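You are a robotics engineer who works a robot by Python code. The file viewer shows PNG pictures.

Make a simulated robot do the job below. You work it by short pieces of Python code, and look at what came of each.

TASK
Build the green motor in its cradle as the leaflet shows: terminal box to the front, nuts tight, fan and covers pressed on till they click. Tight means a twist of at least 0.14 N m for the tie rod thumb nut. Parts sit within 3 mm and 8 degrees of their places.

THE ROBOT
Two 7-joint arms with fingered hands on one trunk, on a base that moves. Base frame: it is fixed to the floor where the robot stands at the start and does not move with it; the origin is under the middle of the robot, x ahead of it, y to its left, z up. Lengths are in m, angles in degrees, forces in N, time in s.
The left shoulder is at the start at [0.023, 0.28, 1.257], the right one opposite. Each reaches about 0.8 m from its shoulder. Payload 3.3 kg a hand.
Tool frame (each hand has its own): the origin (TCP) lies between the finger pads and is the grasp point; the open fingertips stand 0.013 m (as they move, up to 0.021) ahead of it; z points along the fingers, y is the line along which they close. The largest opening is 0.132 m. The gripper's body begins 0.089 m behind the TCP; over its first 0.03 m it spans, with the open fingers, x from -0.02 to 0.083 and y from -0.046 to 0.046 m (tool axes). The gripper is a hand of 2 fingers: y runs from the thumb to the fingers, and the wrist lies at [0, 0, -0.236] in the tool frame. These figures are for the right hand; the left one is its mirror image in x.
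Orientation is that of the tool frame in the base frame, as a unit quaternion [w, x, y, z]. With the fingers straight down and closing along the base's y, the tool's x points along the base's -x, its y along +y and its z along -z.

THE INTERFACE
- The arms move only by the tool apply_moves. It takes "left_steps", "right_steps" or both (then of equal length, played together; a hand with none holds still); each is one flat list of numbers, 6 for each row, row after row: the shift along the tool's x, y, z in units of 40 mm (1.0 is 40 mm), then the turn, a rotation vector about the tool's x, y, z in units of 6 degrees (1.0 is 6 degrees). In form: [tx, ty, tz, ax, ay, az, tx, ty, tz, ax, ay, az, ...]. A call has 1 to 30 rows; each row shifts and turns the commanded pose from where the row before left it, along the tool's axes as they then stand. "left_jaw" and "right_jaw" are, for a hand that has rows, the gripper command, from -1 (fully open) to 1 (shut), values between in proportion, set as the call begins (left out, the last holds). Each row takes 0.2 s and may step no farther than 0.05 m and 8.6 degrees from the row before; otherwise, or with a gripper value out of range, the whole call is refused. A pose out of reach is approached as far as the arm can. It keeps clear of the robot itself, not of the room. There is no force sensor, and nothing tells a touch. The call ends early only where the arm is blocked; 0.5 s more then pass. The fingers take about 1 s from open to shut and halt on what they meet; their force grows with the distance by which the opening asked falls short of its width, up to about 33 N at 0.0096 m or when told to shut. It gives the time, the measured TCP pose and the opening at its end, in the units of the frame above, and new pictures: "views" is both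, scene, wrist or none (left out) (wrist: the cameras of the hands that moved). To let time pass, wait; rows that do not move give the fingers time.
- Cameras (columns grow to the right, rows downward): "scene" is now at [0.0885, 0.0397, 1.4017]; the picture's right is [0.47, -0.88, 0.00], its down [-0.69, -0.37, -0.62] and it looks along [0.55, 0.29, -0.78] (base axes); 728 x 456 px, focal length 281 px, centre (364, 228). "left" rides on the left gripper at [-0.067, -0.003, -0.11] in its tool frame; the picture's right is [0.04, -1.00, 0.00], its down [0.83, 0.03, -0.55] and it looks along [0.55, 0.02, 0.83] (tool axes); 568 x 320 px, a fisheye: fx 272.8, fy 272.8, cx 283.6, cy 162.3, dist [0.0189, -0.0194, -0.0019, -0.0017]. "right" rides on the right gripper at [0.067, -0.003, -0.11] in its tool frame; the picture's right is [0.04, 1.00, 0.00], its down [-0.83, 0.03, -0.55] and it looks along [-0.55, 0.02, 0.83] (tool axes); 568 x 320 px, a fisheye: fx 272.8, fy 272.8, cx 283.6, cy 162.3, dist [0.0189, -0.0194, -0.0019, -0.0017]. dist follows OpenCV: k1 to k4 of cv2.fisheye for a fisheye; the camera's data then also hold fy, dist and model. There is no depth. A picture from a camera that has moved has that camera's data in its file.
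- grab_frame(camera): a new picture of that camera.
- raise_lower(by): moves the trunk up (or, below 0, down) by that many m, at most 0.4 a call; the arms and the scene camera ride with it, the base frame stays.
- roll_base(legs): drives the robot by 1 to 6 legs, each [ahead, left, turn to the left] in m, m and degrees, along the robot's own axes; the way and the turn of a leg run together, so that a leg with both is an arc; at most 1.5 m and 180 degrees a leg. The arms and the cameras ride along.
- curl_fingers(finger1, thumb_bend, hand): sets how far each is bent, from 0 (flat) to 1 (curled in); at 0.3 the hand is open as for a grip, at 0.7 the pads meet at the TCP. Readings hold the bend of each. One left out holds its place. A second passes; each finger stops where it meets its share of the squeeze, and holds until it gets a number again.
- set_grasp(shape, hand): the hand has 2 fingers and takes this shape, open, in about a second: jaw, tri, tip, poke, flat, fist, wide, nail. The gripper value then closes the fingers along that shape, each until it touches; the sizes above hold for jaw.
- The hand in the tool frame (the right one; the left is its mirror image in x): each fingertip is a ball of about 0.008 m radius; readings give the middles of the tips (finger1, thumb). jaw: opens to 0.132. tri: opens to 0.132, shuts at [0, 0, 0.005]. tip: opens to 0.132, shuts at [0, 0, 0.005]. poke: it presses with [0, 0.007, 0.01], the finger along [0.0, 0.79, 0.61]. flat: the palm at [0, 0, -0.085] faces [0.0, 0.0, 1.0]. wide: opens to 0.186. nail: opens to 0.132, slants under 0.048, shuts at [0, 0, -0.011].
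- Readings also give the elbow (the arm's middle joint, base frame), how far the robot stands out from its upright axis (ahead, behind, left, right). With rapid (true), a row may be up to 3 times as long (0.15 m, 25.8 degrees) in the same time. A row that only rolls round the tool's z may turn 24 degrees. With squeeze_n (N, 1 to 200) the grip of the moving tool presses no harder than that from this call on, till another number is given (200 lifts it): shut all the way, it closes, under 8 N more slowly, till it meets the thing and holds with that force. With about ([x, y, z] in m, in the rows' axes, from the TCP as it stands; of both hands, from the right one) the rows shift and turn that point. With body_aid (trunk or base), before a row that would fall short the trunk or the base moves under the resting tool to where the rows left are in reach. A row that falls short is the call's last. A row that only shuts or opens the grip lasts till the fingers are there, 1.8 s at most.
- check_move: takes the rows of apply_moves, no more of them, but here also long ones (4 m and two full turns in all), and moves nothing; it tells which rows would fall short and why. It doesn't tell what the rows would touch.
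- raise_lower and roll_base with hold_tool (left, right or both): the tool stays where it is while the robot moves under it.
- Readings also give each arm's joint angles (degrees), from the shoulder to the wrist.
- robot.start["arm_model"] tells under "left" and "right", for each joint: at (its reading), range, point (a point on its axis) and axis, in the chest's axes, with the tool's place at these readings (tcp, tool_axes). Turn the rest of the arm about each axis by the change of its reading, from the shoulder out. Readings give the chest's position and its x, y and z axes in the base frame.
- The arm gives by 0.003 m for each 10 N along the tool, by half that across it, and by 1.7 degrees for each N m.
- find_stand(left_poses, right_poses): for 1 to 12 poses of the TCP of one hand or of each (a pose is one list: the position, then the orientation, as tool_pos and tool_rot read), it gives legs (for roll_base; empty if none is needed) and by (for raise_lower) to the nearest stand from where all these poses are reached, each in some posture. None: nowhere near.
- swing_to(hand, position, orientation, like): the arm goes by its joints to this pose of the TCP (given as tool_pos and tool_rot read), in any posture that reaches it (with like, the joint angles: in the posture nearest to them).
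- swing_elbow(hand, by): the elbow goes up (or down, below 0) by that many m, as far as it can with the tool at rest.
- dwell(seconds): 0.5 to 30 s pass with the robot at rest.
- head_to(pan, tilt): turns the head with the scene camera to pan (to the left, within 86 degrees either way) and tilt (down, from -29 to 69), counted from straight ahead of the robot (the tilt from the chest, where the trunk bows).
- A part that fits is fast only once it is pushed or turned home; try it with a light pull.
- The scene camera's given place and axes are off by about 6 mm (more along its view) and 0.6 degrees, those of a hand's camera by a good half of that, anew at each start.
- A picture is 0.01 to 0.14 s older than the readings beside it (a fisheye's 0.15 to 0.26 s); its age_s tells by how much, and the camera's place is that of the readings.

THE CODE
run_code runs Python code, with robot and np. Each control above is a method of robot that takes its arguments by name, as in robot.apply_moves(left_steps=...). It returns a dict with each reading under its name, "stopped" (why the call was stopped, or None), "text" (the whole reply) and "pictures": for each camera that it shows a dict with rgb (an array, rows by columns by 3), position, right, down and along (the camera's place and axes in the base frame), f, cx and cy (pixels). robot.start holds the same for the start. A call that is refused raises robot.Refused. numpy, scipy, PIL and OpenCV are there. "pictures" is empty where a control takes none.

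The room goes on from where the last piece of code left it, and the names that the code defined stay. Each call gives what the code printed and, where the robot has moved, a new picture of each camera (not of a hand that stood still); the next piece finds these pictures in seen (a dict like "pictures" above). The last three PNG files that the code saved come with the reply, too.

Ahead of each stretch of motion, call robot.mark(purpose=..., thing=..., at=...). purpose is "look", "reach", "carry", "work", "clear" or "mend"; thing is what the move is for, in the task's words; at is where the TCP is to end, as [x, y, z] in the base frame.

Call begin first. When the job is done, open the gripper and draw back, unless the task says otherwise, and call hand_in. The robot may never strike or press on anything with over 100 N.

Request:
begin()

```text
The code runs in /workdir/runs/start0.
t: 0.0
left_tool_pos: [0.3414, 0.4041, 1.155]
left_tool_rot: [0.001, 0.0, 1.0, -0.001]
left_finger_gap: 0.1318
left_shape: jaw
left_bend: [0.3, 0.3]
left_fingertips: [[-0.0002, 0.074, 0.0054], [0.0005, -0.0749, 0.0053]]
left_joint angles: [-15.0, 146.5, 17.2, 107.5, -59.9, 47.2, -131.8]
left_elbow: [0.1165, 0.4343, 1.4851]
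right_tool_pos: [0.3474, 0.0024, 1.1209]
right_tool_rot: [0.0, 0.001, 1.0, -0.001]
right_finger_gap: 0.1318
right_shape: jaw
right_bend: [0.3, 0.3]
right_fingertips: [[0.0002, 0.0733, 0.0055], [-0.0004, -0.0737, 0.0053]]
right_joint angles: [130.1, -11.9, -104.3, 78.1, -75.7, 42.2, 90.5]
right_elbow: [0.2418, -0.1903, 1.43]
trunk travel left (down, up): [-0.538, 0.223]
robot x, y, heading: [0.0001, 0.003, -0.2]
stands out: [0.433, 0.28, 0.509, 0.34]
chest position: [0.0064, 0.0029, 1.256]
chest axes: [[0.9999, 0.0, -0.0155], [0.0, 1.0, -0.0019], [0.0155, 0.0019, 0.9999]]
head pan, tilt: [27.8, 51.4]
at 0 s; pictures: scene, right, left
```

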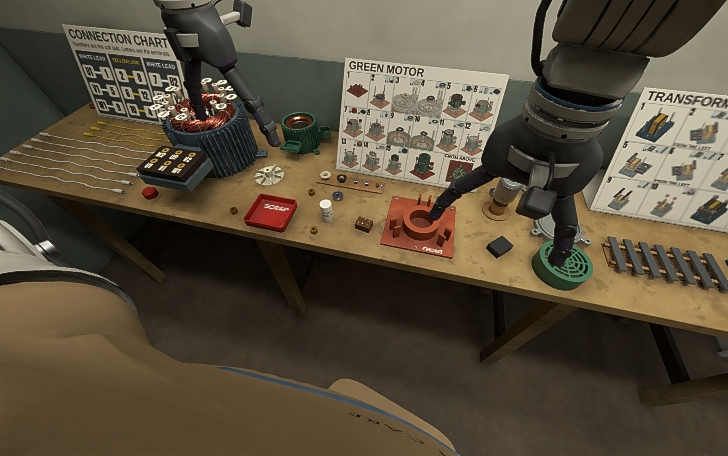

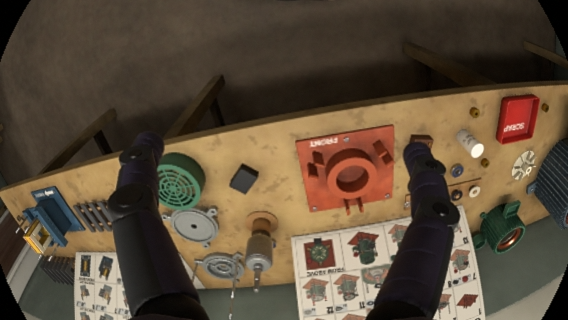

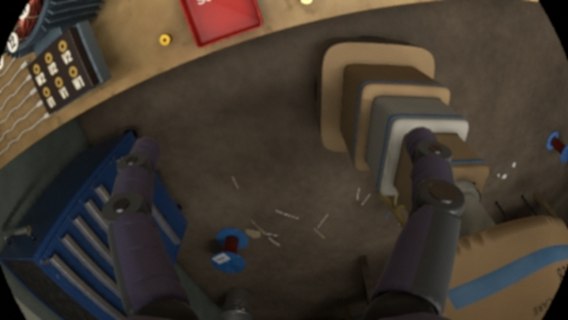

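```python
import numpy as np, cv2
from PIL import Image
s=robot.start
print(s.keys())
for k,v in s.items():
    if k not in('pictures','text'): print(k,v)
for k,p in s['pictures'].items():
    print(k,{a:(b if a!='rgb' else b.shape) for a,b in p.items()})
def save(img,name,box=None,sc=1):
    if isinstance(img,dict): img=img['rgb']
    if box is not None:
        x0,y0,x1,y1=box; img=img[y0:y1,x0:x1]
    im=cv2.resize(img,None,fx=sc,fy=sc,interpolation=cv2.INTER_CUBIC)
    Image.fromarray(im).save(name)
save(s['pictures']['scene'],'a.png',(330,50,520,195),7)
save(s['pictures']['scene'],'b.png',(220,100,620,300),4)
```

```text
dict_keys(['stopped', 'text', 't', 'left_tool_pos', 'left_tool_rot', 'left_finger_gap', 'left_shape', 'left_bend', 'left_fingertips', 'left_joint angles', 'left_elbow', 'right_tool_pos', 'right_tool_rot', 'right_finger_gap', 'right_shape', 'right_bend', 'right_fingertips', 'right_joint angles', 'right_elbow', 'trunk travel left (down, up)', 'robot x, y, heading', 'stands out', 'chest position', 'chest axes', 'head pan, tilt', 'pictures', 'arm_model'])
stopped None
t 0.0
left_tool_pos [0.3414, 0.4041, 1.155]
left_tool_rot [0.001, 0.0, 1.0, -0.001]
left_finger_gap 0.1318
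left_shape jaw
left_bend [0.3, 0.3]
left_fingertips [[-0.0002, 0.074, 0.0054], [0.0005, -0.0749, 0.0053]]
left_joint angles [-15.0, 146.5, 17.2, 107.5, -59.9, 47.2, -131.8]
left_elbow [0.1165, 0.4343, 1.4851]
right_tool_pos [0.3474, 0.0024, 1.1209]
right_tool_rot [0.0, 0.001, 1.0, -0.001]
right_finger_gap 0.1318
right_shape jaw
right_bend [0.3, 0.3]
right_fingertips [[0.0002, 0.0733, 0.0055], [-0.0004, -0.0737, 0.0053]]
right_joint angles [130.1, -11.9, -104.3, 78.1, -75.7, 42.2, 90.5]
right_elbow [0.2418, -0.1903, 1.43]
trunk travel left (down, up) [-0.538, 0.223]
robot x, y, heading [0.0001, 0.003, -0.2]
stands out [0.433, 0.28, 0.509, 0.34]
chest position [0.0064, 0.0029, 1.256]
chest axes [[0.9999, 0.0, -0.0155], [0.0, 1.0, -0.0019], [0.0155, 0.0019, 0.9999]]
head pan, tilt [27.8, 51.4]
arm_model {'left': {'at': [-14.99, 146.51, 17.16, 107.53, -59.95, 47.17, -131.75], 'range': [[-66.0, 170.0], [-23.0, 147.0], [-147.0, 147.0], [2.0, 144.0], [-84.0, 84.0], [-115.0, 115.0], [-172.0, 172.0]], 'point': [[0.016, 0.2118, 0.0013], [0.016, 0.2779, 0.0014], [0.0346, 0.3259, 0.072], [0.1054, 0.4312, 0.2341], [0.2889, 0.3647, 0.1905], [0.3285, 0.3994, 0.1432], [0.3295, 0.3995, 0.0882]], 'axis': [[0.0, -1.0, -0.0019], [0.9668, 0.0005, -0.2556], [-0.2131, -0.5503, -0.8073], [0.1505, 0.7979, -0.5837], [-0.494, -0.4507, -0.7435], [-0.6659, 0.746, -0.0098], [-0.0179, -0.0028, 0.9998]], 'slides': [False, False, False, False, False, False, False], 'tcp': [0.3327, 0.4, -0.0931], 'tool_axes': [[-0.9998, 0.0, -0.0179], [0.0, 1.0, 0.0028], [0.0179, 0.0028, -0.9998]]}, 'right': {'at': [130.13, -11.95, -104.32, 78.06, -75.67, 42.24, 90.48], 'range': [[-66.0, 170.0], [-23.0, 147.0], [-147.0, 147.0], [2.0, 144.0], [-84.0, 84.0], [-115.0, 115.0], [-172.0, 172.0]], 'point': [[0.016, -0.2165, 0.0005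], [0.016, -0.2826, 0.0004], [0.0812, -0.2646, 0.0557], [0.2335, -0.1958, 0.1758], [0.286, -0.0034, 0.1598], [0.3345, -0.0029, 0.1083], [0.3354, -0.0028, 0.0533]], 'axis': [[0.0, -1.0, -0.0019], [0.6469, 0.0014, -0.7625], [0.746, 0.2059, 0.6333], [-0.6659, 0.2407, 0.7061], [0.7284, 0.0053, 0.6851], [-0.0086, 1.0, 0.0015], [0.0175, 0.0016, -0.9998]], 'slides': [False, False, False, False, False, False, False], 'tcp': [0.3386, -0.0025, -0.128], 'tool_axes': [[-0.9998, -0.0002, -0.0175], [-0.0002, 1.0, 0.0016], [0.0175, 0.0016, -0.9998]]}}
scene {'position': array([0.0885, 0.0397, 1.4017]), 'right': array([ 4.661e-01, -8.848e-01,  2.000e-04]), 'down': array([-0.693 , -0.3652, -0.6217]), 'along': array([ 0.5501,  0.2896, -0.7833]), 'f': 281.3, 'cx': 364.0, 'cy': 228.0, 'age_s': 0.036, 'rgb': (456, 728, 3)}
right {'position': array([ 2.7950e-01, -1.0000e-04,  1.2315e+00]), 'right': array([-0.0409,  0.9992, -0.0017]), 'down': array([0.8327, 0.0351, 0.5526]), 'along': array([ 0.5522,  0.0212, -0.8334]), 'f': 272.8, 'cx': 283.6, 'cy': 162.3, 'fy': 272.8, 'dist': array([ 0.0189, -0.0194, -0.0019, -0.0017]), 'model': 'fisheye', 'age_s': 0.25, 'rgb': (320, 568, 3)}
left {'position': array([0.41  , 0.4008, 1.2645]), 'right': array([-4.120e-02, -9.992e-01,  4.000e-04]), 'down': array([-0.8318,  0.0346,  0.5539]), 'along': array([-0.5535,  0.0225, -0.8325]), 'f': 272.8, 'cx': 283.6, 'cy': 162.3, 'fy': 272.8, 'dist': array([ 0.0189, -0.0194, -0.0019, -0.0017]), 'model': 'fisheye', 'age_s': 0.187, 'rgb': (320, 568, 3)}
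at 0 s; pictures: a.png, b.png
```

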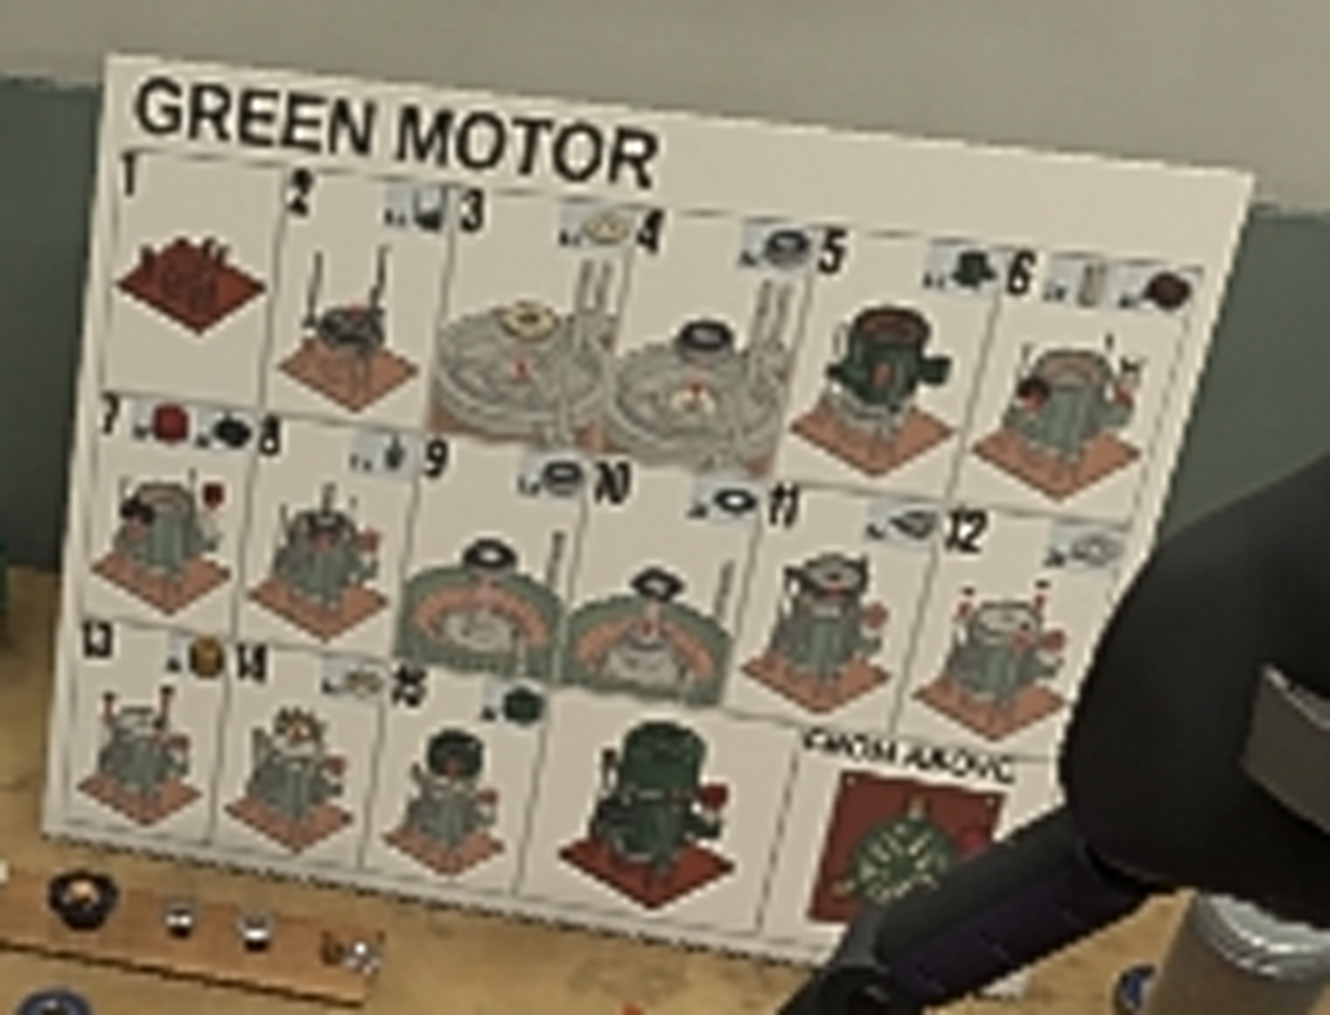

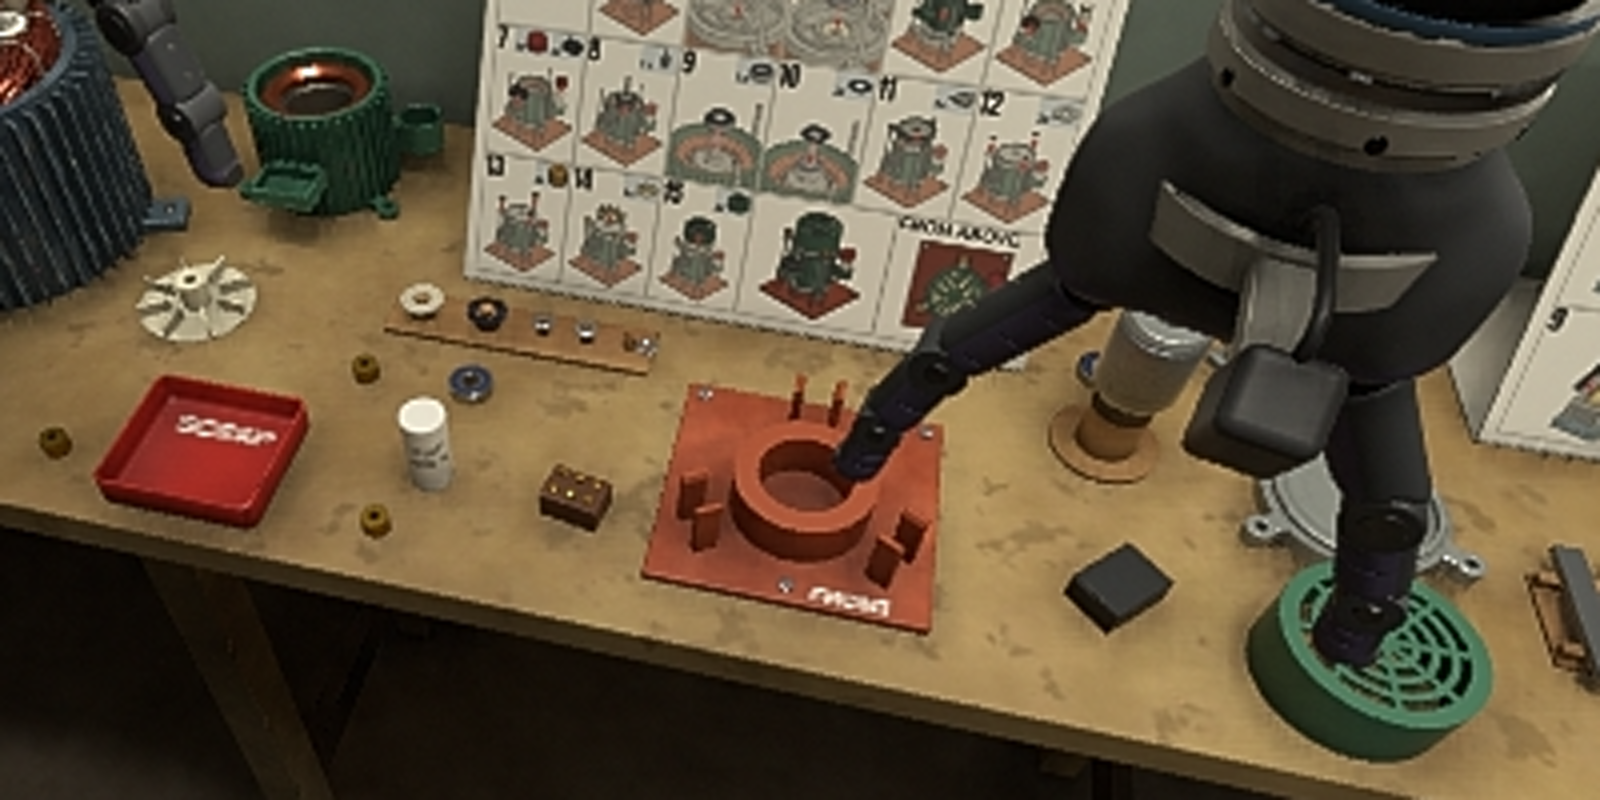

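```python
def avg(cam,n=6):
    ims=[];p=None
    for i in range(n):
        r=robot.grab_frame(camera=cam); p=r['pictures'][cam]; ims.append(p['rgb'].astype(np.float32))
    p=dict(p); p['rgb']=np.clip(np.mean(ims,0)+.5,0,255).astype(np.uint8); p['sd']=np.std(ims,0).mean()
    return p
import time
t0=time.time()
S0=avg('scene'); R0=avg('right'); L0=avg('left')
print(S0['sd'],R0['sd'],L0['sd'],time.time()-t0)
save(S0,'a.png',(0,0,364,228),4)
save(R0['rgb'][::-1,::-1],'b.png',(0,0,300,240),5)
save(R0['rgb'][::-1,::-1],'c.png',(268,0,568,240),5)
```

```text
0.6619712 2.4469543 2.5693047 14.76599407196045
at 0 s; pictures: a.png, b.png, c.png
```

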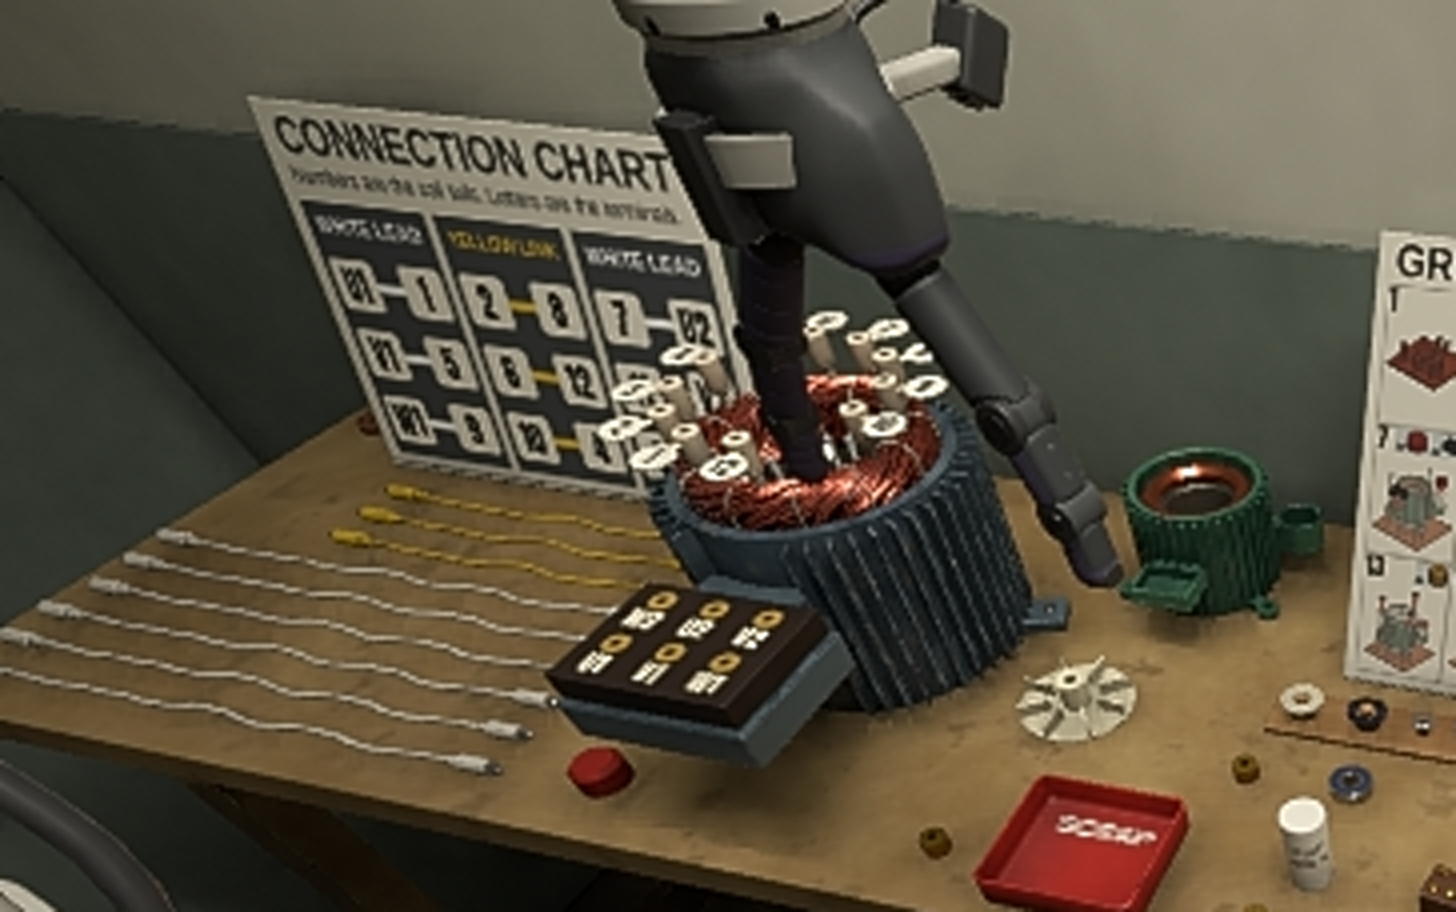

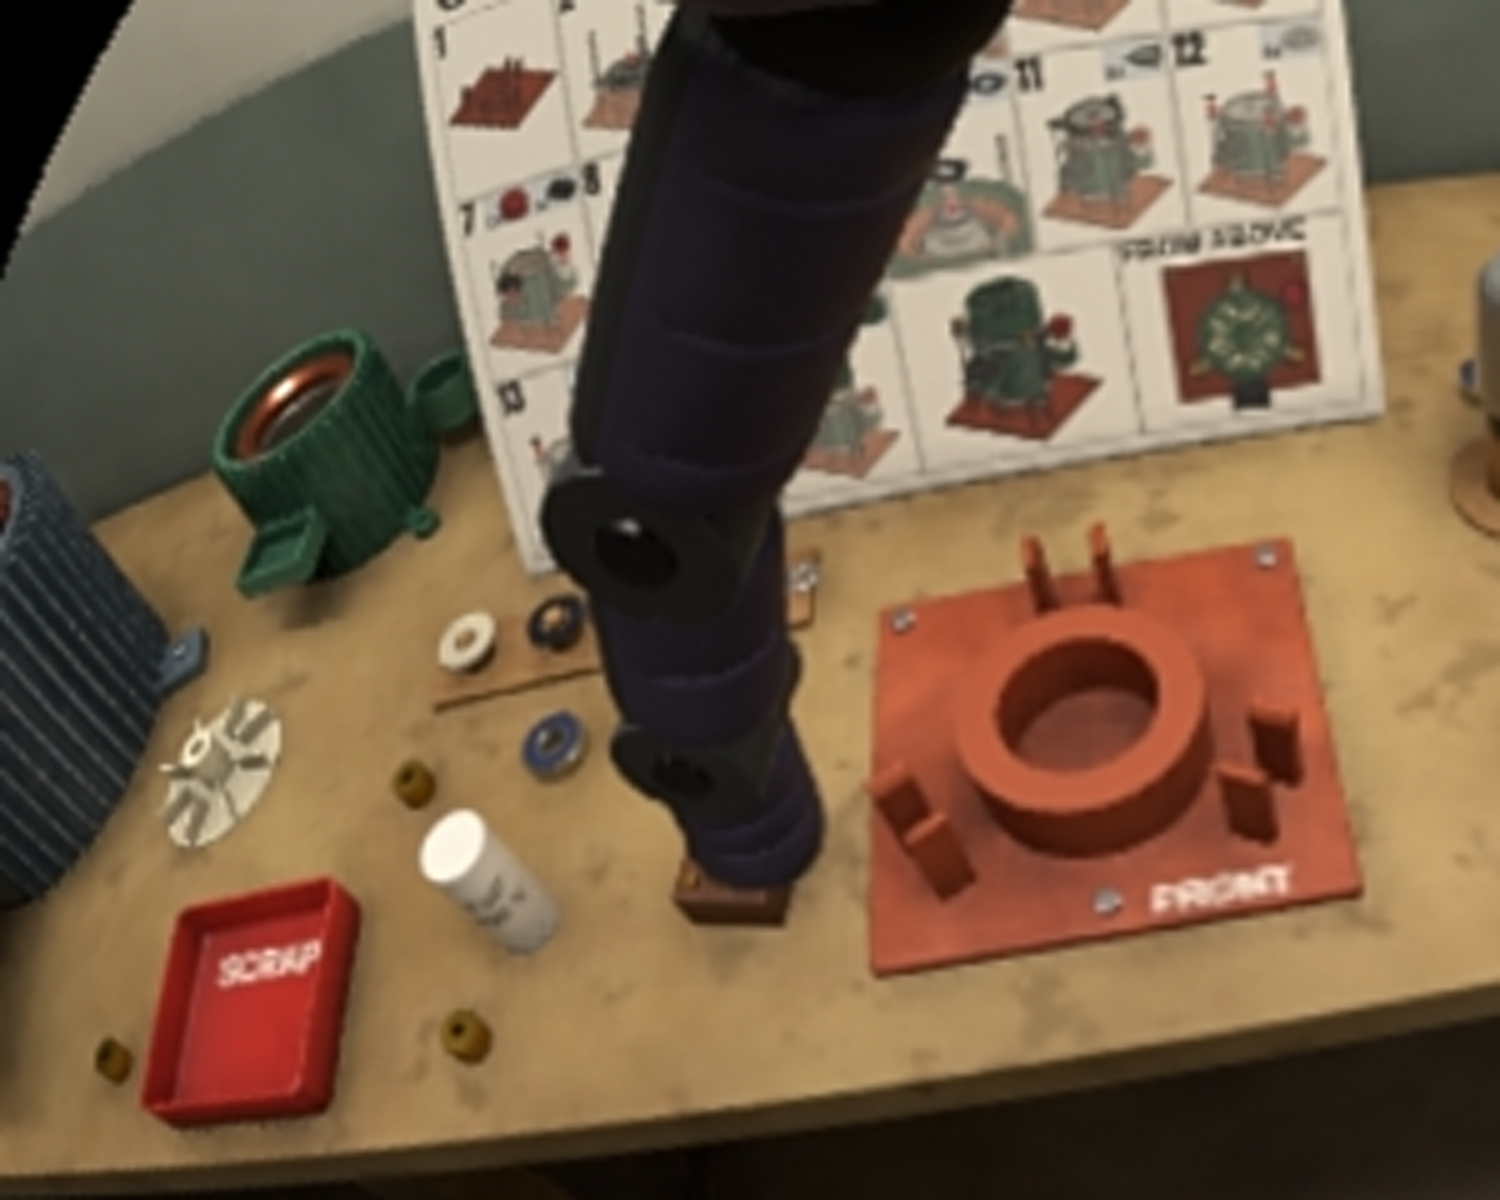

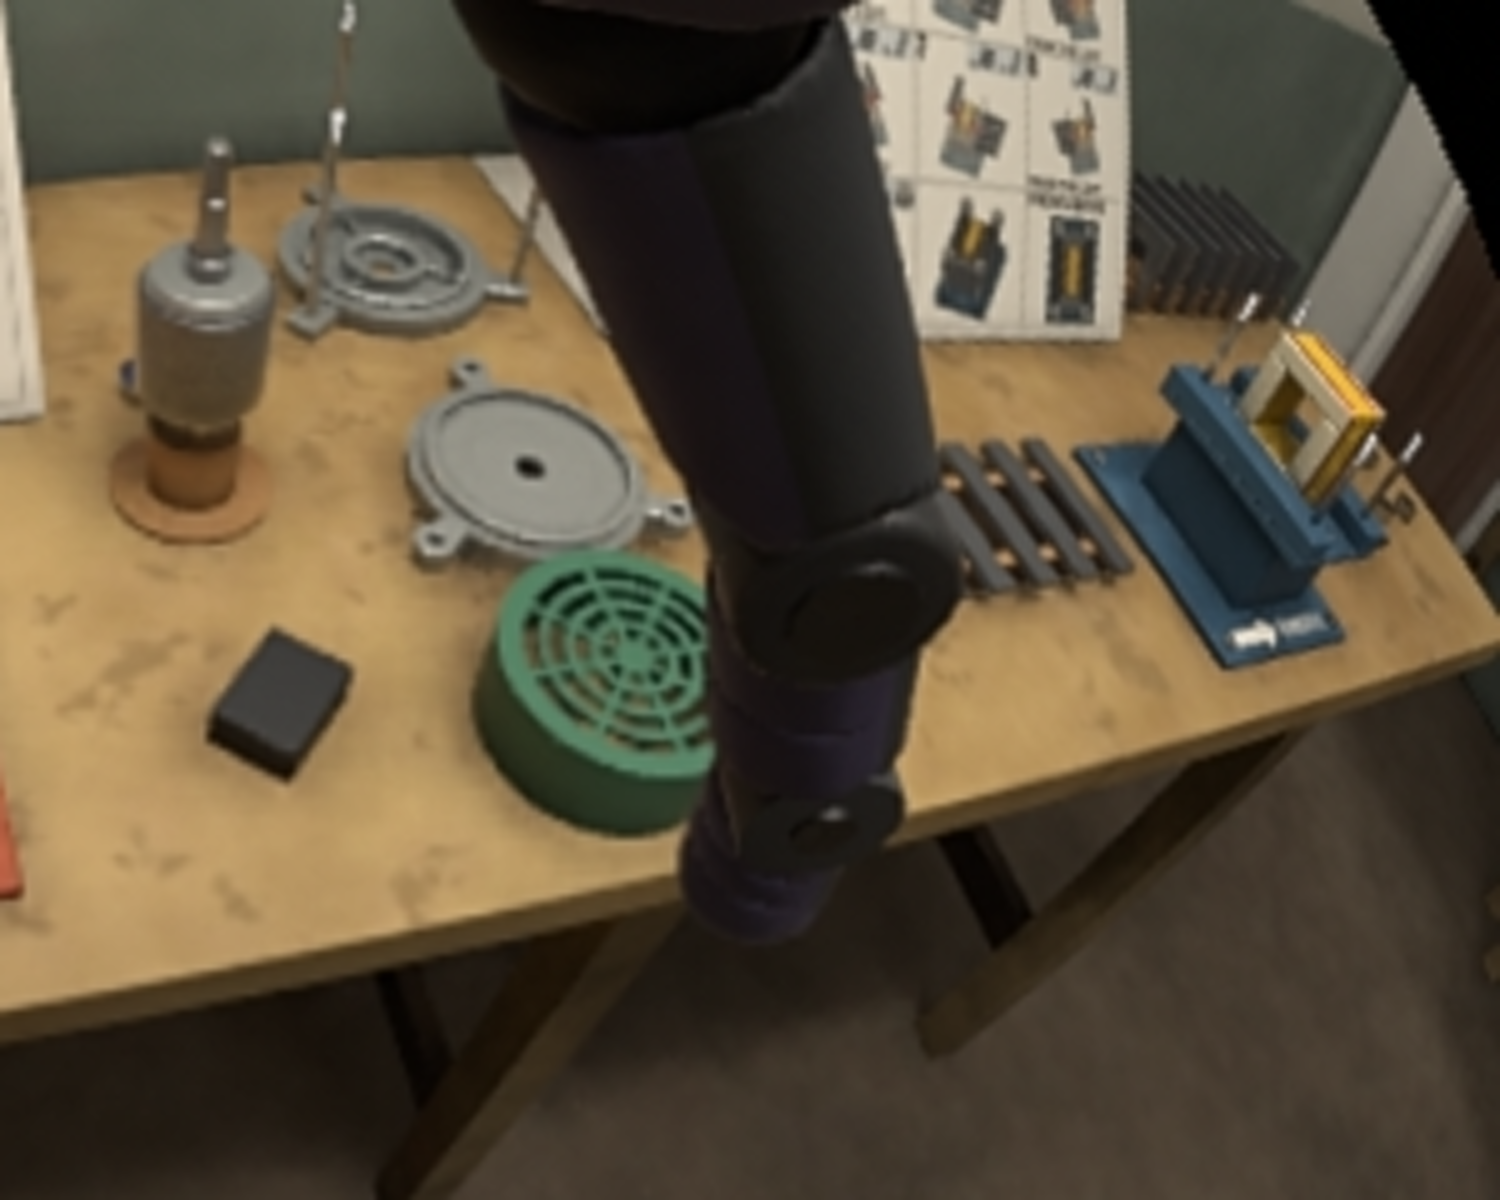

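```python
from scipy.spatial.transform import Rotation as Rot
from scipy.optimize import least_squares
def ray(p,u,v):
    x=(u-p['cx'])/p['f']; y=(v-p['cy'])/p.get('fy',p['f'])
    if p.get('model')=='fisheye':
        rd=np.hypot(x,y); th=rd; k=p['dist']
        for i in range(20):
            f=th*(1+k[0]*th**2+k[1]*th**4+k[2]*th**6+k[3]*th**8)-rd
            df=1+3*k[0]*th**2+5*k[1]*th**4+7*k[2]*th**6+9*k[3]*th**8
            th-=f/df
        s=np.sin(th)/max(rd,1e-9); d=np.array([x*s,y*s,np.cos(th)])
    else: d=np.array([x,y,1.])
    d=d[0]*p['right']+d[1]*p['down']+d[2]*p['along']
    return d/np.linalg.norm(d)
def proj(p,X):
    X=np.atleast_2d(np.array(X,float))-p['position']
    a=X@p['right'];b=X@p['down'];c=X@p['along']
    if p.get('model')=='fisheye':
        r=np.hypot(a,b); th=np.arctan2(r,c);k=p['dist']
        rd=th*(1+k[0]*th**2+k[1]*th**4+k[2]*th**6+k[3]*th**8)
        x=a/np.maximum(r,1e-9)*rd;y=b/np.maximum(r,1e-9)*rd
    else: x=a/c;y=b/c
    return np.stack([x*p['f']+p['cx'],y*p.get('fy',p['f'])+p['cy']],-1).squeeze()
def onz(p,u,v,z):
    d=ray(p,u,v); return p['position']+d*(z-p['position'][2])/d[2]
def tri(obs):
    A=np.zeros((3,3));b=np.zeros(3)
    for p,u,v in obs:
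        d=ray(p,u,v);M=np.eye(3)-np.outer(d,d);A+=M;b+=M@p['position']
    X=np.linalg.solve(A,b)
    return X,[np.round(proj(p,X)-[u,v],1) for p,u,v in obs]
np.set_printoptions(precision=4,suppress=True,linewidth=160)
def sb(x,y): return (220+(x+.5)/4-.5,100+(y+.5)/4-.5)
def rb(x,y): return (567-((x+.5)/5-.5),319-((y+.5)/5-.5))
def rc(x,y): return (567-(268+(x+.5)/5-.5),319-((y+.5)/5-.5))
for n,a,b in [('screwFL',sb(786,585),rb(1106,901)),('screwBL',sb(706,394),rb(902,620)),('screwBR',sb(928,433),rb(1267,555)),('cornerFL',sb(643,573),rb(873,970)),('cornerFR',sb(930,629),rb(1362,892)),('cap top',sb(422,415),rb(455,848)),('bearing',sb(471,381),rb(552,742)),('felt',sb(422,299),rb(467,641)),('nut',sb(375,515),rb(461,1028)),('nut',sb(365,364),rb(409,778)),('nut',sb(53,437),rb(110,1055)),('fan',sb(190,277),rb(195,748)),('lid',sb(1120,580),rc(283,692)),('cover',sb(1402,655),rc(638,655)),('leaflet BL',sb(465,274),rb(528,575))]:
    print(n,*tri([(S0,*a),(R0,*b)]))
```

```text
screwFL [0.4792 0.107  0.8584] [array([0.1, 0.2]), array([0.2, 0.3])]
screwBL [0.5999 0.2113 0.8554] [array([-0.1,  1.2]), array([0.5, 1.6])]
screwBR [0.6066 0.0668 0.8847] [array([0., 1.]), array([0.5, 1.3])]
cornerFL [0.4575 0.1886 0.8426] [array([0.1, 0.5]), array([0.5, 0.7])]
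cornerFR [0.4757 0.0242 0.877 ] [array([-0., -0.]), array([-0., -0.])]
cap top [0.4727 0.3525 0.8837] [array([0. , 1.4]), array([0.7, 1.9])]
bearing [0.5495 0.367  0.8394] [array([-0.1,  1.2]), array([0.5, 1.6])]
felt [0.5993 0.4392 0.846 ] [array([-0.2,  1.4]), array([0.4, 1.8])]
nut [0.4214 0.3608 0.8365] [array([0.1, 1. ]), array([0.6, 1.2])]
nut [0.5296 0.443  0.8385] [array([-0.1,  1.3]), array([0.5, 1.6])]
nut [0.3787 0.5978 0.8291] [array([0.1, 1.3]), array([0.6, 1.4])]
fan [0.5339 0.601  0.8512] [array([-0.1,  1.6]), array([0.5, 1.9])]
lid [ 0.5206 -0.0518  0.9195] [array([-0.8, -0.5]), array([-1.2, -0.4])]
cover [ 0.6966 -0.2634  0.7438] [array([-2.5,  0.9]), array([-1.8,  1.8])]
leaflet BL [0.6475 0.4325 0.8362] [array([-0.2,  1.5]), array([0.4, 2. ])]
at 0 s; pictures: none, as the robot has not moved
```

```python
def topdown(p,z,xr,yr,res=0.001,name=None,grid=0.05):
    # image: up = +x, left = +y
    xs=np.arange(xr[1],xr[0],-res); ys=np.arange(yr[1],yr[0],-res)
    X,Y=np.meshgrid(xs,ys,indexing='ij')
    P=np.stack([X.ravel(),Y.ravel(),np.full(X.size,z)],1)
    uv=proj(p,P).reshape(*X.shape,2).astype(np.float32)
    im=cv2.remap(p['rgb'],uv[...,0],uv[...,1],cv2.INTER_CUBIC)
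    if grid:
        ov=im.copy()
        for gx in np.arange(np.ceil(xr[0]/grid)*grid,xr[1],grid):
            r=int(round((xr[1]-gx)/res)); cv2.line(ov,(0,r),(im.shape[1],r),(0,255,255),1); cv2.putText(im,'%.3f'%gx,(2,r-2),0,0.45,(255,255,255),1)
        for gy in np.arange(np.ceil(yr[0]/grid)*grid,yr[1],grid):
            c=int(round((yr[1]-gy)/res)); cv2.line(ov,(c,0),(c,im.shape[0]),(0,255,255),1); cv2.putText(im,'%.3f'%gy,(c+2,12),0,0.45,(255,255,255),1)
        im=cv2.addWeighted(im,0.75,ov,0.25,0)
    if name: Image.fromarray(im).save(name)
    return im
topdown(S0,0.83,(0.25,0.95),(-0.45,1.0),0.001,'a.png',0.1)
topdown(R0,0.83,(0.25,0.95),(-0.45,1.0),0.001,'b.png',0.1)
topdown(L0,0.0,(-0.6,0.7),(-0.6,1.0),0.0015,'c.png',0.1)
```

```text
at 0 s; pictures: a.png, b.png, c.png
```

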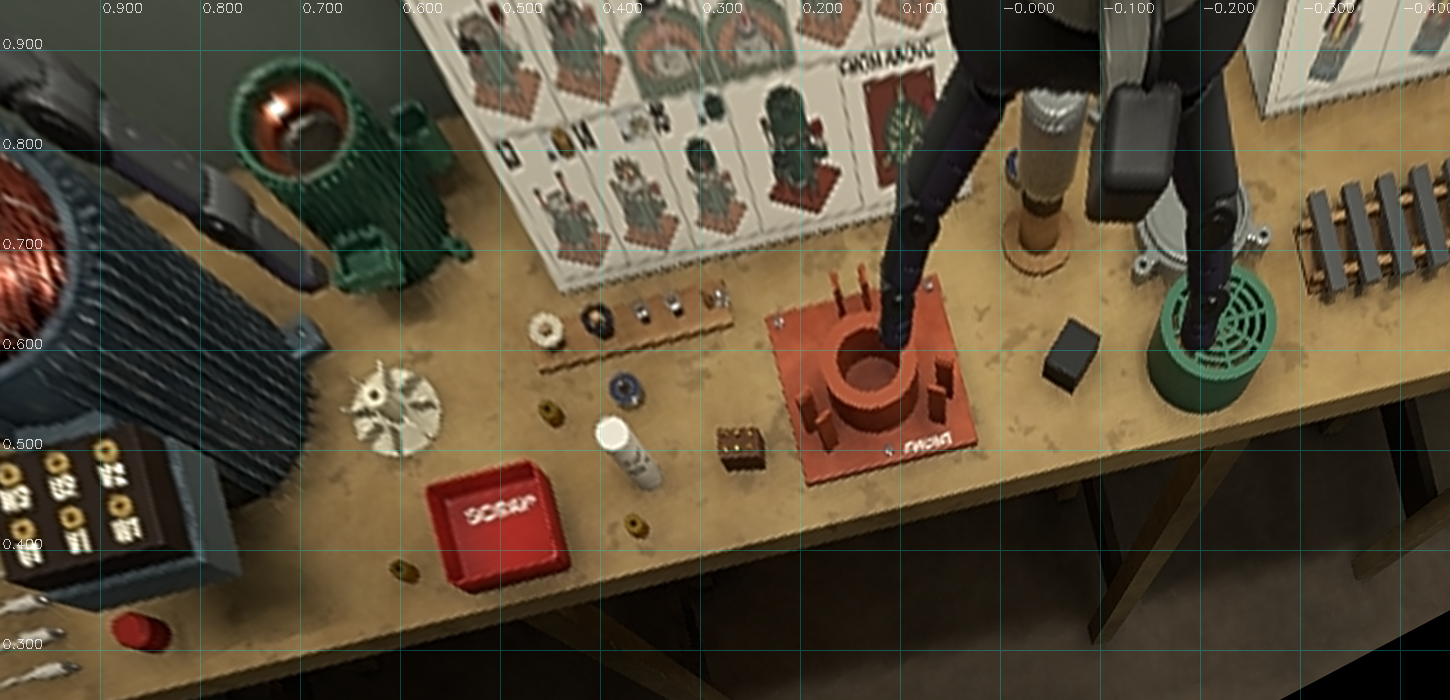

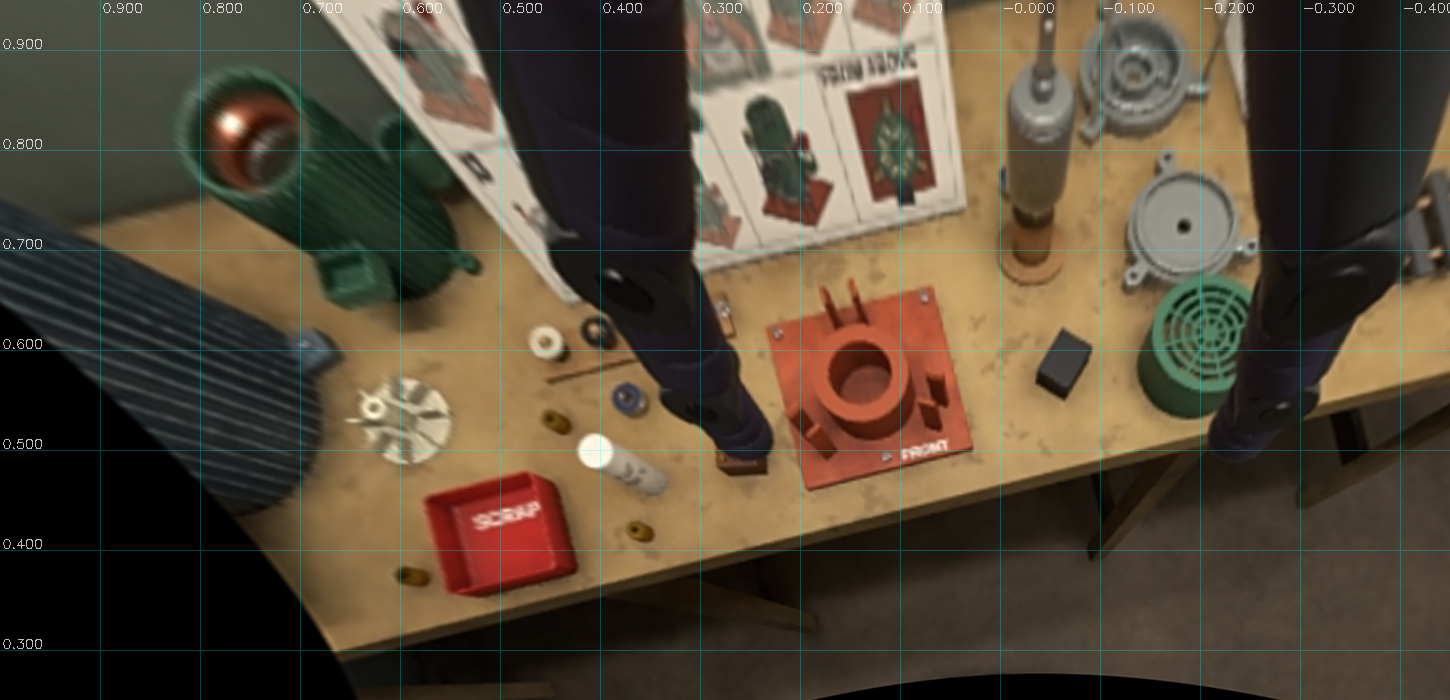

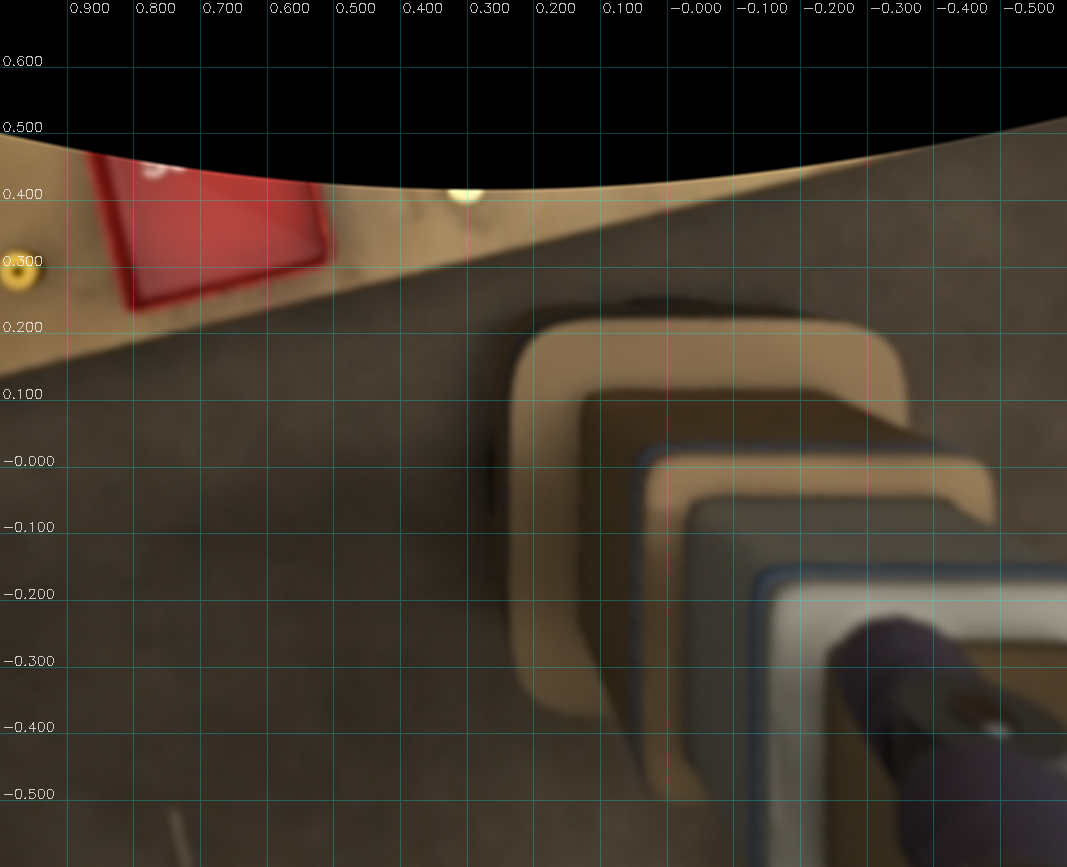

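```python
save(np.clip(S0['rgb'].astype(float)*2.2,0,255).astype(np.uint8),'a.png',(0,150,728,456),2)
th=np.radians(14); U=np.array([np.cos(th),np.sin(th),0]); V=np.array([-np.sin(th),np.cos(th),0])
def uv(X): return np.array([X@U,X@V,X[2]])
for n,px in [('legL',(300,317)),('legR',(486,363)),('leg0',(160,281)),('legR2',(640,405))]:
    print(n,uv(onz(S0,*px,0)))
def Rdown(yaw):
    # tool z down; yaw=0: tool x = -base x, tool y = +base y
    return Rot.from_euler('z',yaw,degrees=True)*Rot.from_quat([0,1,0,0])
def q_wxyz(R):
    q=R.as_quat(); return [q[3],q[0],q[1],q[2]]
def R_of(q): return Rot.from_quat([q[1],q[2],q[3],q[0]])
def pose(p,R): return [float(a) for a in list(p)+q_wxyz(R)]
r=robot.find_stand(right_poses=[pose([0.86,-0.135,0.85],Rdown(14)),pose([0.545,0.125,0.88],Rdown(14)),pose([0.545,0.125,1.08],Rdown(14))])
print(r['text'])
r=robot.find_stand(right_poses=[pose([0.86,-0.135,0.85],Rdown(14)),pose([0.545,0.125,0.88],Rdown(14)),pose([0.545,0.125,1.08],Rdown(14))],left_poses=[pose([0.70,0.6,0.92],Rdown(194)),pose([0.545,0.125,1.08],Rdown(194))])
print(r['text'])
```

```text
legL [0.5373 0.4602 0.    ]
legR [ 0.5387 -0.4532  0.    ]
leg0 [0.5433 1.2889 0.    ]
legR2 [ 0.5238 -1.0841 -0.    ]
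legs: [[0.3, 0.0, 0.0], [0.0, 0.0, 30.0]]
by: 0.0
legs: None
by: None
at 0 s; pictures: scene, a.png
```

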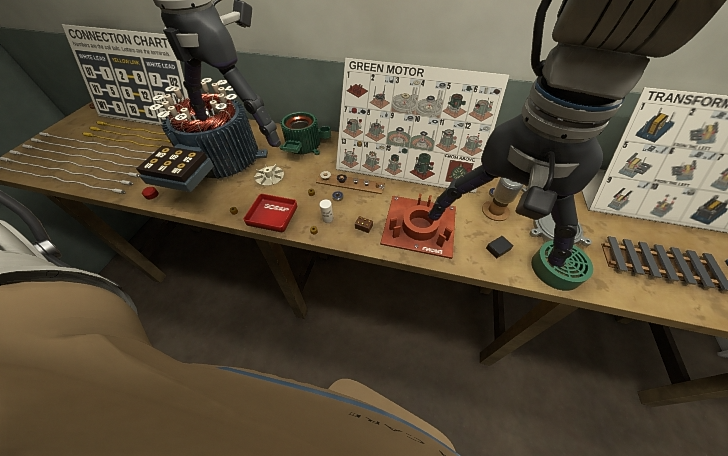

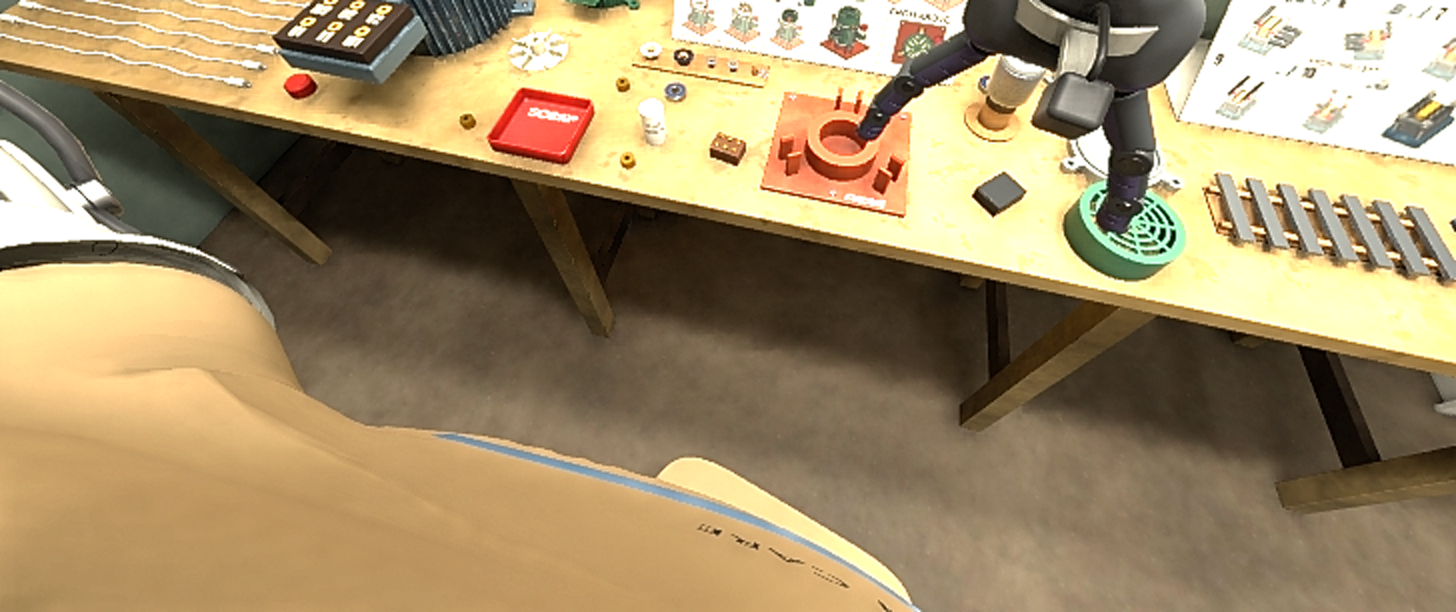

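```python
AM=robot.start['arm_model']
class Arm:
    def __init__(s,side):
        m=AM[side]; s.at=np.array(m['at']); s.rg=np.array(m['range']); s.pt=np.array(m['point']); s.ax=np.array(m['axis']); s.ax/=np.linalg.norm(s.ax,axis=1)[:,None]
        s.tcp=np.array(m['tcp']); s.R=Rot.from_matrix(np.array(m['tool_axes']).T).as_matrix()
    def fk(s,q,full=False):
        R=np.eye(3);t=np.zeros(3);pts=[];axs=[]
        for i in range(7):
            pts.append(R@s.pt[i]+t); axs.append(R@s.ax[i])
            a=np.radians(q[i]-s.at[i]);k=s.ax[i]
            K=np.array([[0,-k[2],k[1]],[k[2],0,-k[0]],[-k[1],k[0],0]])
            Ri=np.eye(3)+np.sin(a)*K+(1-np.cos(a))*K@K
            t=t+R@(s.pt[i]-Ri@s.pt[i]); R=R@Ri
        p=R@s.tcp+t; Rt=R@s.R
        return (p,Rt,np.array(pts),np.array(axs)) if full else (p,Rt)
    def ik(s,p,R,q0,it=150,mid=0.0):
        q=np.array(q0,float)
        for i in range(it):
            pp,RR,pts,axs=s.fk(q,True)
            e=np.r_[p-pp,0.3*Rot.from_matrix(R@RR.T).as_rotvec()]
            if np.linalg.norm(e)<1e-4 and (mid==0 or i>40): break
            J=np.vstack([np.cross(axs,pp-pts).T,0.3*axs.T])
            free=np.ones(7,bool)
            for k in range(3):
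                Jf=J*free
                Ji=Jf.T@np.linalg.inv(Jf@Jf.T+1e-4*np.eye(6))
                dq=Ji@e
                if mid and i<40:
                    c=(q-s.rg.mean(1))/(np.diff(s.rg).ravel()/2)
                    dq+=(np.eye(7)-Ji@Jf)@(-mid*c**5*free)
                dq=np.degrees(dq); 
                hit=((q<=s.rg[:,0]+1e-6)&(dq<0))|((q>=s.rg[:,1]-1e-6)&(dq>0))
                if not (hit&free).any(): break
                free&=~hit
            dq*=min(1,10/max(1e-9,np.abs(dq).max()))
            q=np.clip(q+dq,s.rg[:,0],s.rg[:,1])
        return q,np.linalg.norm(e)
ARM={h:Arm(h) for h in('left','right')}
def margin(h,q): a=ARM[h]; return np.minimum(q-a.rg[:,0],a.rg[:,1]-q)
def test(h,u0,v0,zc,u,v,z,yaw,q0=None,tilt=0):
    R=(Rot.from_euler('y',-tilt,degrees=True)*Rdown(yaw)).as_matrix()
    q,e=ARM[h].ik(np.array([u-u0-0.006,v-v0,z-zc]),R,ARM[h].at if q0 is None else q0,mid=0.3)
    return np.round(q),round(e,4),np.round(ARM[h].fk(q,True)[2][3],2)
for h in ARM:
    a=ARM[h]; print(h,np.linalg.norm(a.pt[3]-a.pt[1]),np.linalg.norm(a.pt[5]-a.pt[3]),np.linalg.norm(a.pt[4]-a.pt[3]))
for u0 in(0.25,0.29):
  for zc in (1.256,1.15,1.05):
    print('u0',u0,'zc',zc)
    for n,t in [('shield',(0.80,-0.34,0.85)),('shield hi',(0.80,-0.34,1.0)),('cradle lo',(0.559,-0.011,0.88)),('cradle hi',(0.559,-0.011,1.12)),('cover',(0.507,-0.32,0.87))]:
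        print('  R',n,*test('right',u0,0,zc,*t,0))
```

```text
left 0.2926474670999221 0.24299724278271145 0.19998864967792548
right 0.2925844322584509 0.22796416385037366 0.2000750109333997
u0 0.25 zc 1.256
  R shield [  82.    6. -147.   19.  -50.   48.   37.] 0.0174 [ 0.3  -0.3  -0.06]
  R shield hi [ 105.    9. -147.   36.  -63.   52.   33.] 0.0135 [ 0.3  -0.31  0.05]
  R cradle lo [  92.  -12. -111.   87.  -68.    3.   99.] 0.0 [ 0.3 -0.2  0. ]
  R cradle hi [ 135.   -8. -106.   93.  -64.   43.  104.] 0.0 [ 0.22 -0.22  0.2 ]
  R cover [  89.   54. -113.  131.  -72.  -16.   74.] 0.0 [ 0.21 -0.5  -0.01]
u0 0.25 zc 1.15
  R shield [  98.    8. -147.   32.  -59.   51.   34.] 0.0107 [ 0.31 -0.31  0.02]
  R shield hi [ 115.    7. -147.   34.  -77.   58.   22.] 0.0327 [ 0.29 -0.3   0.1 ]
  R cradle lo [ 113.  -10. -109.   96.  -65.   20.  107.] 0.0 [ 0.28 -0.21  0.1 ]
  R cradle hi [ 152.  -12. -114.   78.  -63.   67.   93.] 0.0 [ 0.16 -0.2   0.24]
  R cover [ 117.   55. -118.  141.  -75.    6.   84.] 0.0 [ 0.19 -0.51  0.07]
u0 0.25 zc 1.05
  R shield [ 109.    7. -147.   31.  -73.   56.   24.] 0.0201 [ 0.3  -0.3   0.07]
  R shield hi [ 126.    6. -147.   35.  -84.   63.   16.] 0.0712 [ 0.27 -0.3   0.15]
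  R cradle lo [ 129.   -8. -106.   95.  -64.   37.  106.] 0.0 [ 0.24 -0.21  0.18]
  R cradle hi [ 165.  -17. -136.   65.  -23.   94.  113.] 0.0 [ 0.1  -0.18  0.26]
  R cover [ 139.   54. -115.  141.  -79.   30.   83.] 0.0 [ 0.15 -0.5   0.14]
u0 0.29 zc 1.256
  R shield [  83.   13. -123.   29.  -66.   26.   23.] 0.0001 [ 0.3  -0.33 -0.05]
  R shield hi [ 107.   18. -129.   48.  -75.   34.   29.] 0.0 [ 0.29 -0.35  0.07]
  R cradle lo [  93.  -12. -111.   97.  -68.    0.  109.] 0.0 [ 0.3  -0.19  0.  ]
  R cradle hi [ 136.   -6. -100.  102.  -63.   41.  114.] 0.0 [ 0.22 -0.22  0.2 ]
  R cover [  88.   56. -115.  139.  -73.  -21.   81.] 0.0 [ 0.2  -0.51 -0.02]
u0 0.29 zc 1.15
  R shield [ 100.   19. -123.   46.  -74.   27.   28.] 0.0 [ 0.3  -0.36  0.03]
  R shield hi [ 117.    8. -147.   37.  -83.   57.   18.] 0.0023 [ 0.28 -0.31  0.11]
  R cradle lo [ 114.  -10. -106.  106.  -64.   17.  117.] 0.0 [ 0.28 -0.2   0.11]
  R cradle hi [ 153.   -8. -105.   88.  -65.   63.  102.] 0.0 [ 0.15 -0.22  0.25]
  R cover [ 136.   46. -147.  144.  -54.    5.   84.] 0.0215 [ 0.18 -0.48  0.14]
u0 0.29 zc 1.05
  R shield [ 114.   15. -138.   47.  -76.   45.   28.] 0.0 [ 0.29 -0.34  0.1 ]
  R shield hi [ 132.   10. -147.   48.  -84.   58.   21.] 0.0354 [ 0.25 -0.32  0.18]
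  R cradle lo [ 130.   -7. -101.  104.  -63.   35.  116.] 0.0 [ 0.24 -0.22  0.18]
  R cradle hi [ 170.  -18. -128.   68.  -53.   94.   91.] 0.0016 [ 0.08 -0.17  0.26]
  R cover [ 163.   44. -147.  144.  -56.   32.   84.] 0.0195 [ 0.1  -0.47  0.2 ]
at 0 s; pictures: none, as the robot has not moved
```

```python
th=np.radians(14.3); U=np.array([np.cos(th),np.sin(th),0]); V=np.array([-np.sin(th),np.cos(th),0]); Z=np.array([0,0,1.])
def W(u,v,z): return u*U+v*V+z*Z
def show(r):
    for k in ['stopped','t','left_tool_pos','left_tool_rot','left_finger_gap','left_joint angles','right_tool_pos','right_tool_rot','right_finger_gap','right_joint angles','robot x, y, heading','chest position','head pan, tilt']:
        print(k,r.get(k))
robot.mark(purpose='reach',thing='lower end shield with tie rods',at=[0.61,0.13,1.12])
r=robot.roll_base(legs=[[0.275,0.012,14.5]])
show(r)
save(r['pictures']['scene'],'a.png',None,2)
```

```text
stopped None
t 2.7
left_tool_pos [0.5044, 0.5208, 1.1554]
left_tool_rot [0.0, -0.123, 0.992, -0.001]
left_finger_gap 0.1318
left_joint angles [-14.8, 146.4, 17.1, 107.7, -60.0, 47.2, -131.8]
right_tool_pos [0.6084, 0.1329, 1.1216]
right_tool_rot [0.0, -0.124, 0.992, -0.002]
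right_finger_gap 0.1318
right_joint angles [130.2, -12.0, -104.2, 78.1, -75.8, 42.3, 90.5]
robot x, y, heading [0.2709, 0.0421, 14.1]
chest position [0.2785, 0.0497, 1.2574]
head pan, tilt [27.8, 51.4]
at 3 s; pictures: scene, right, left, a.png
```

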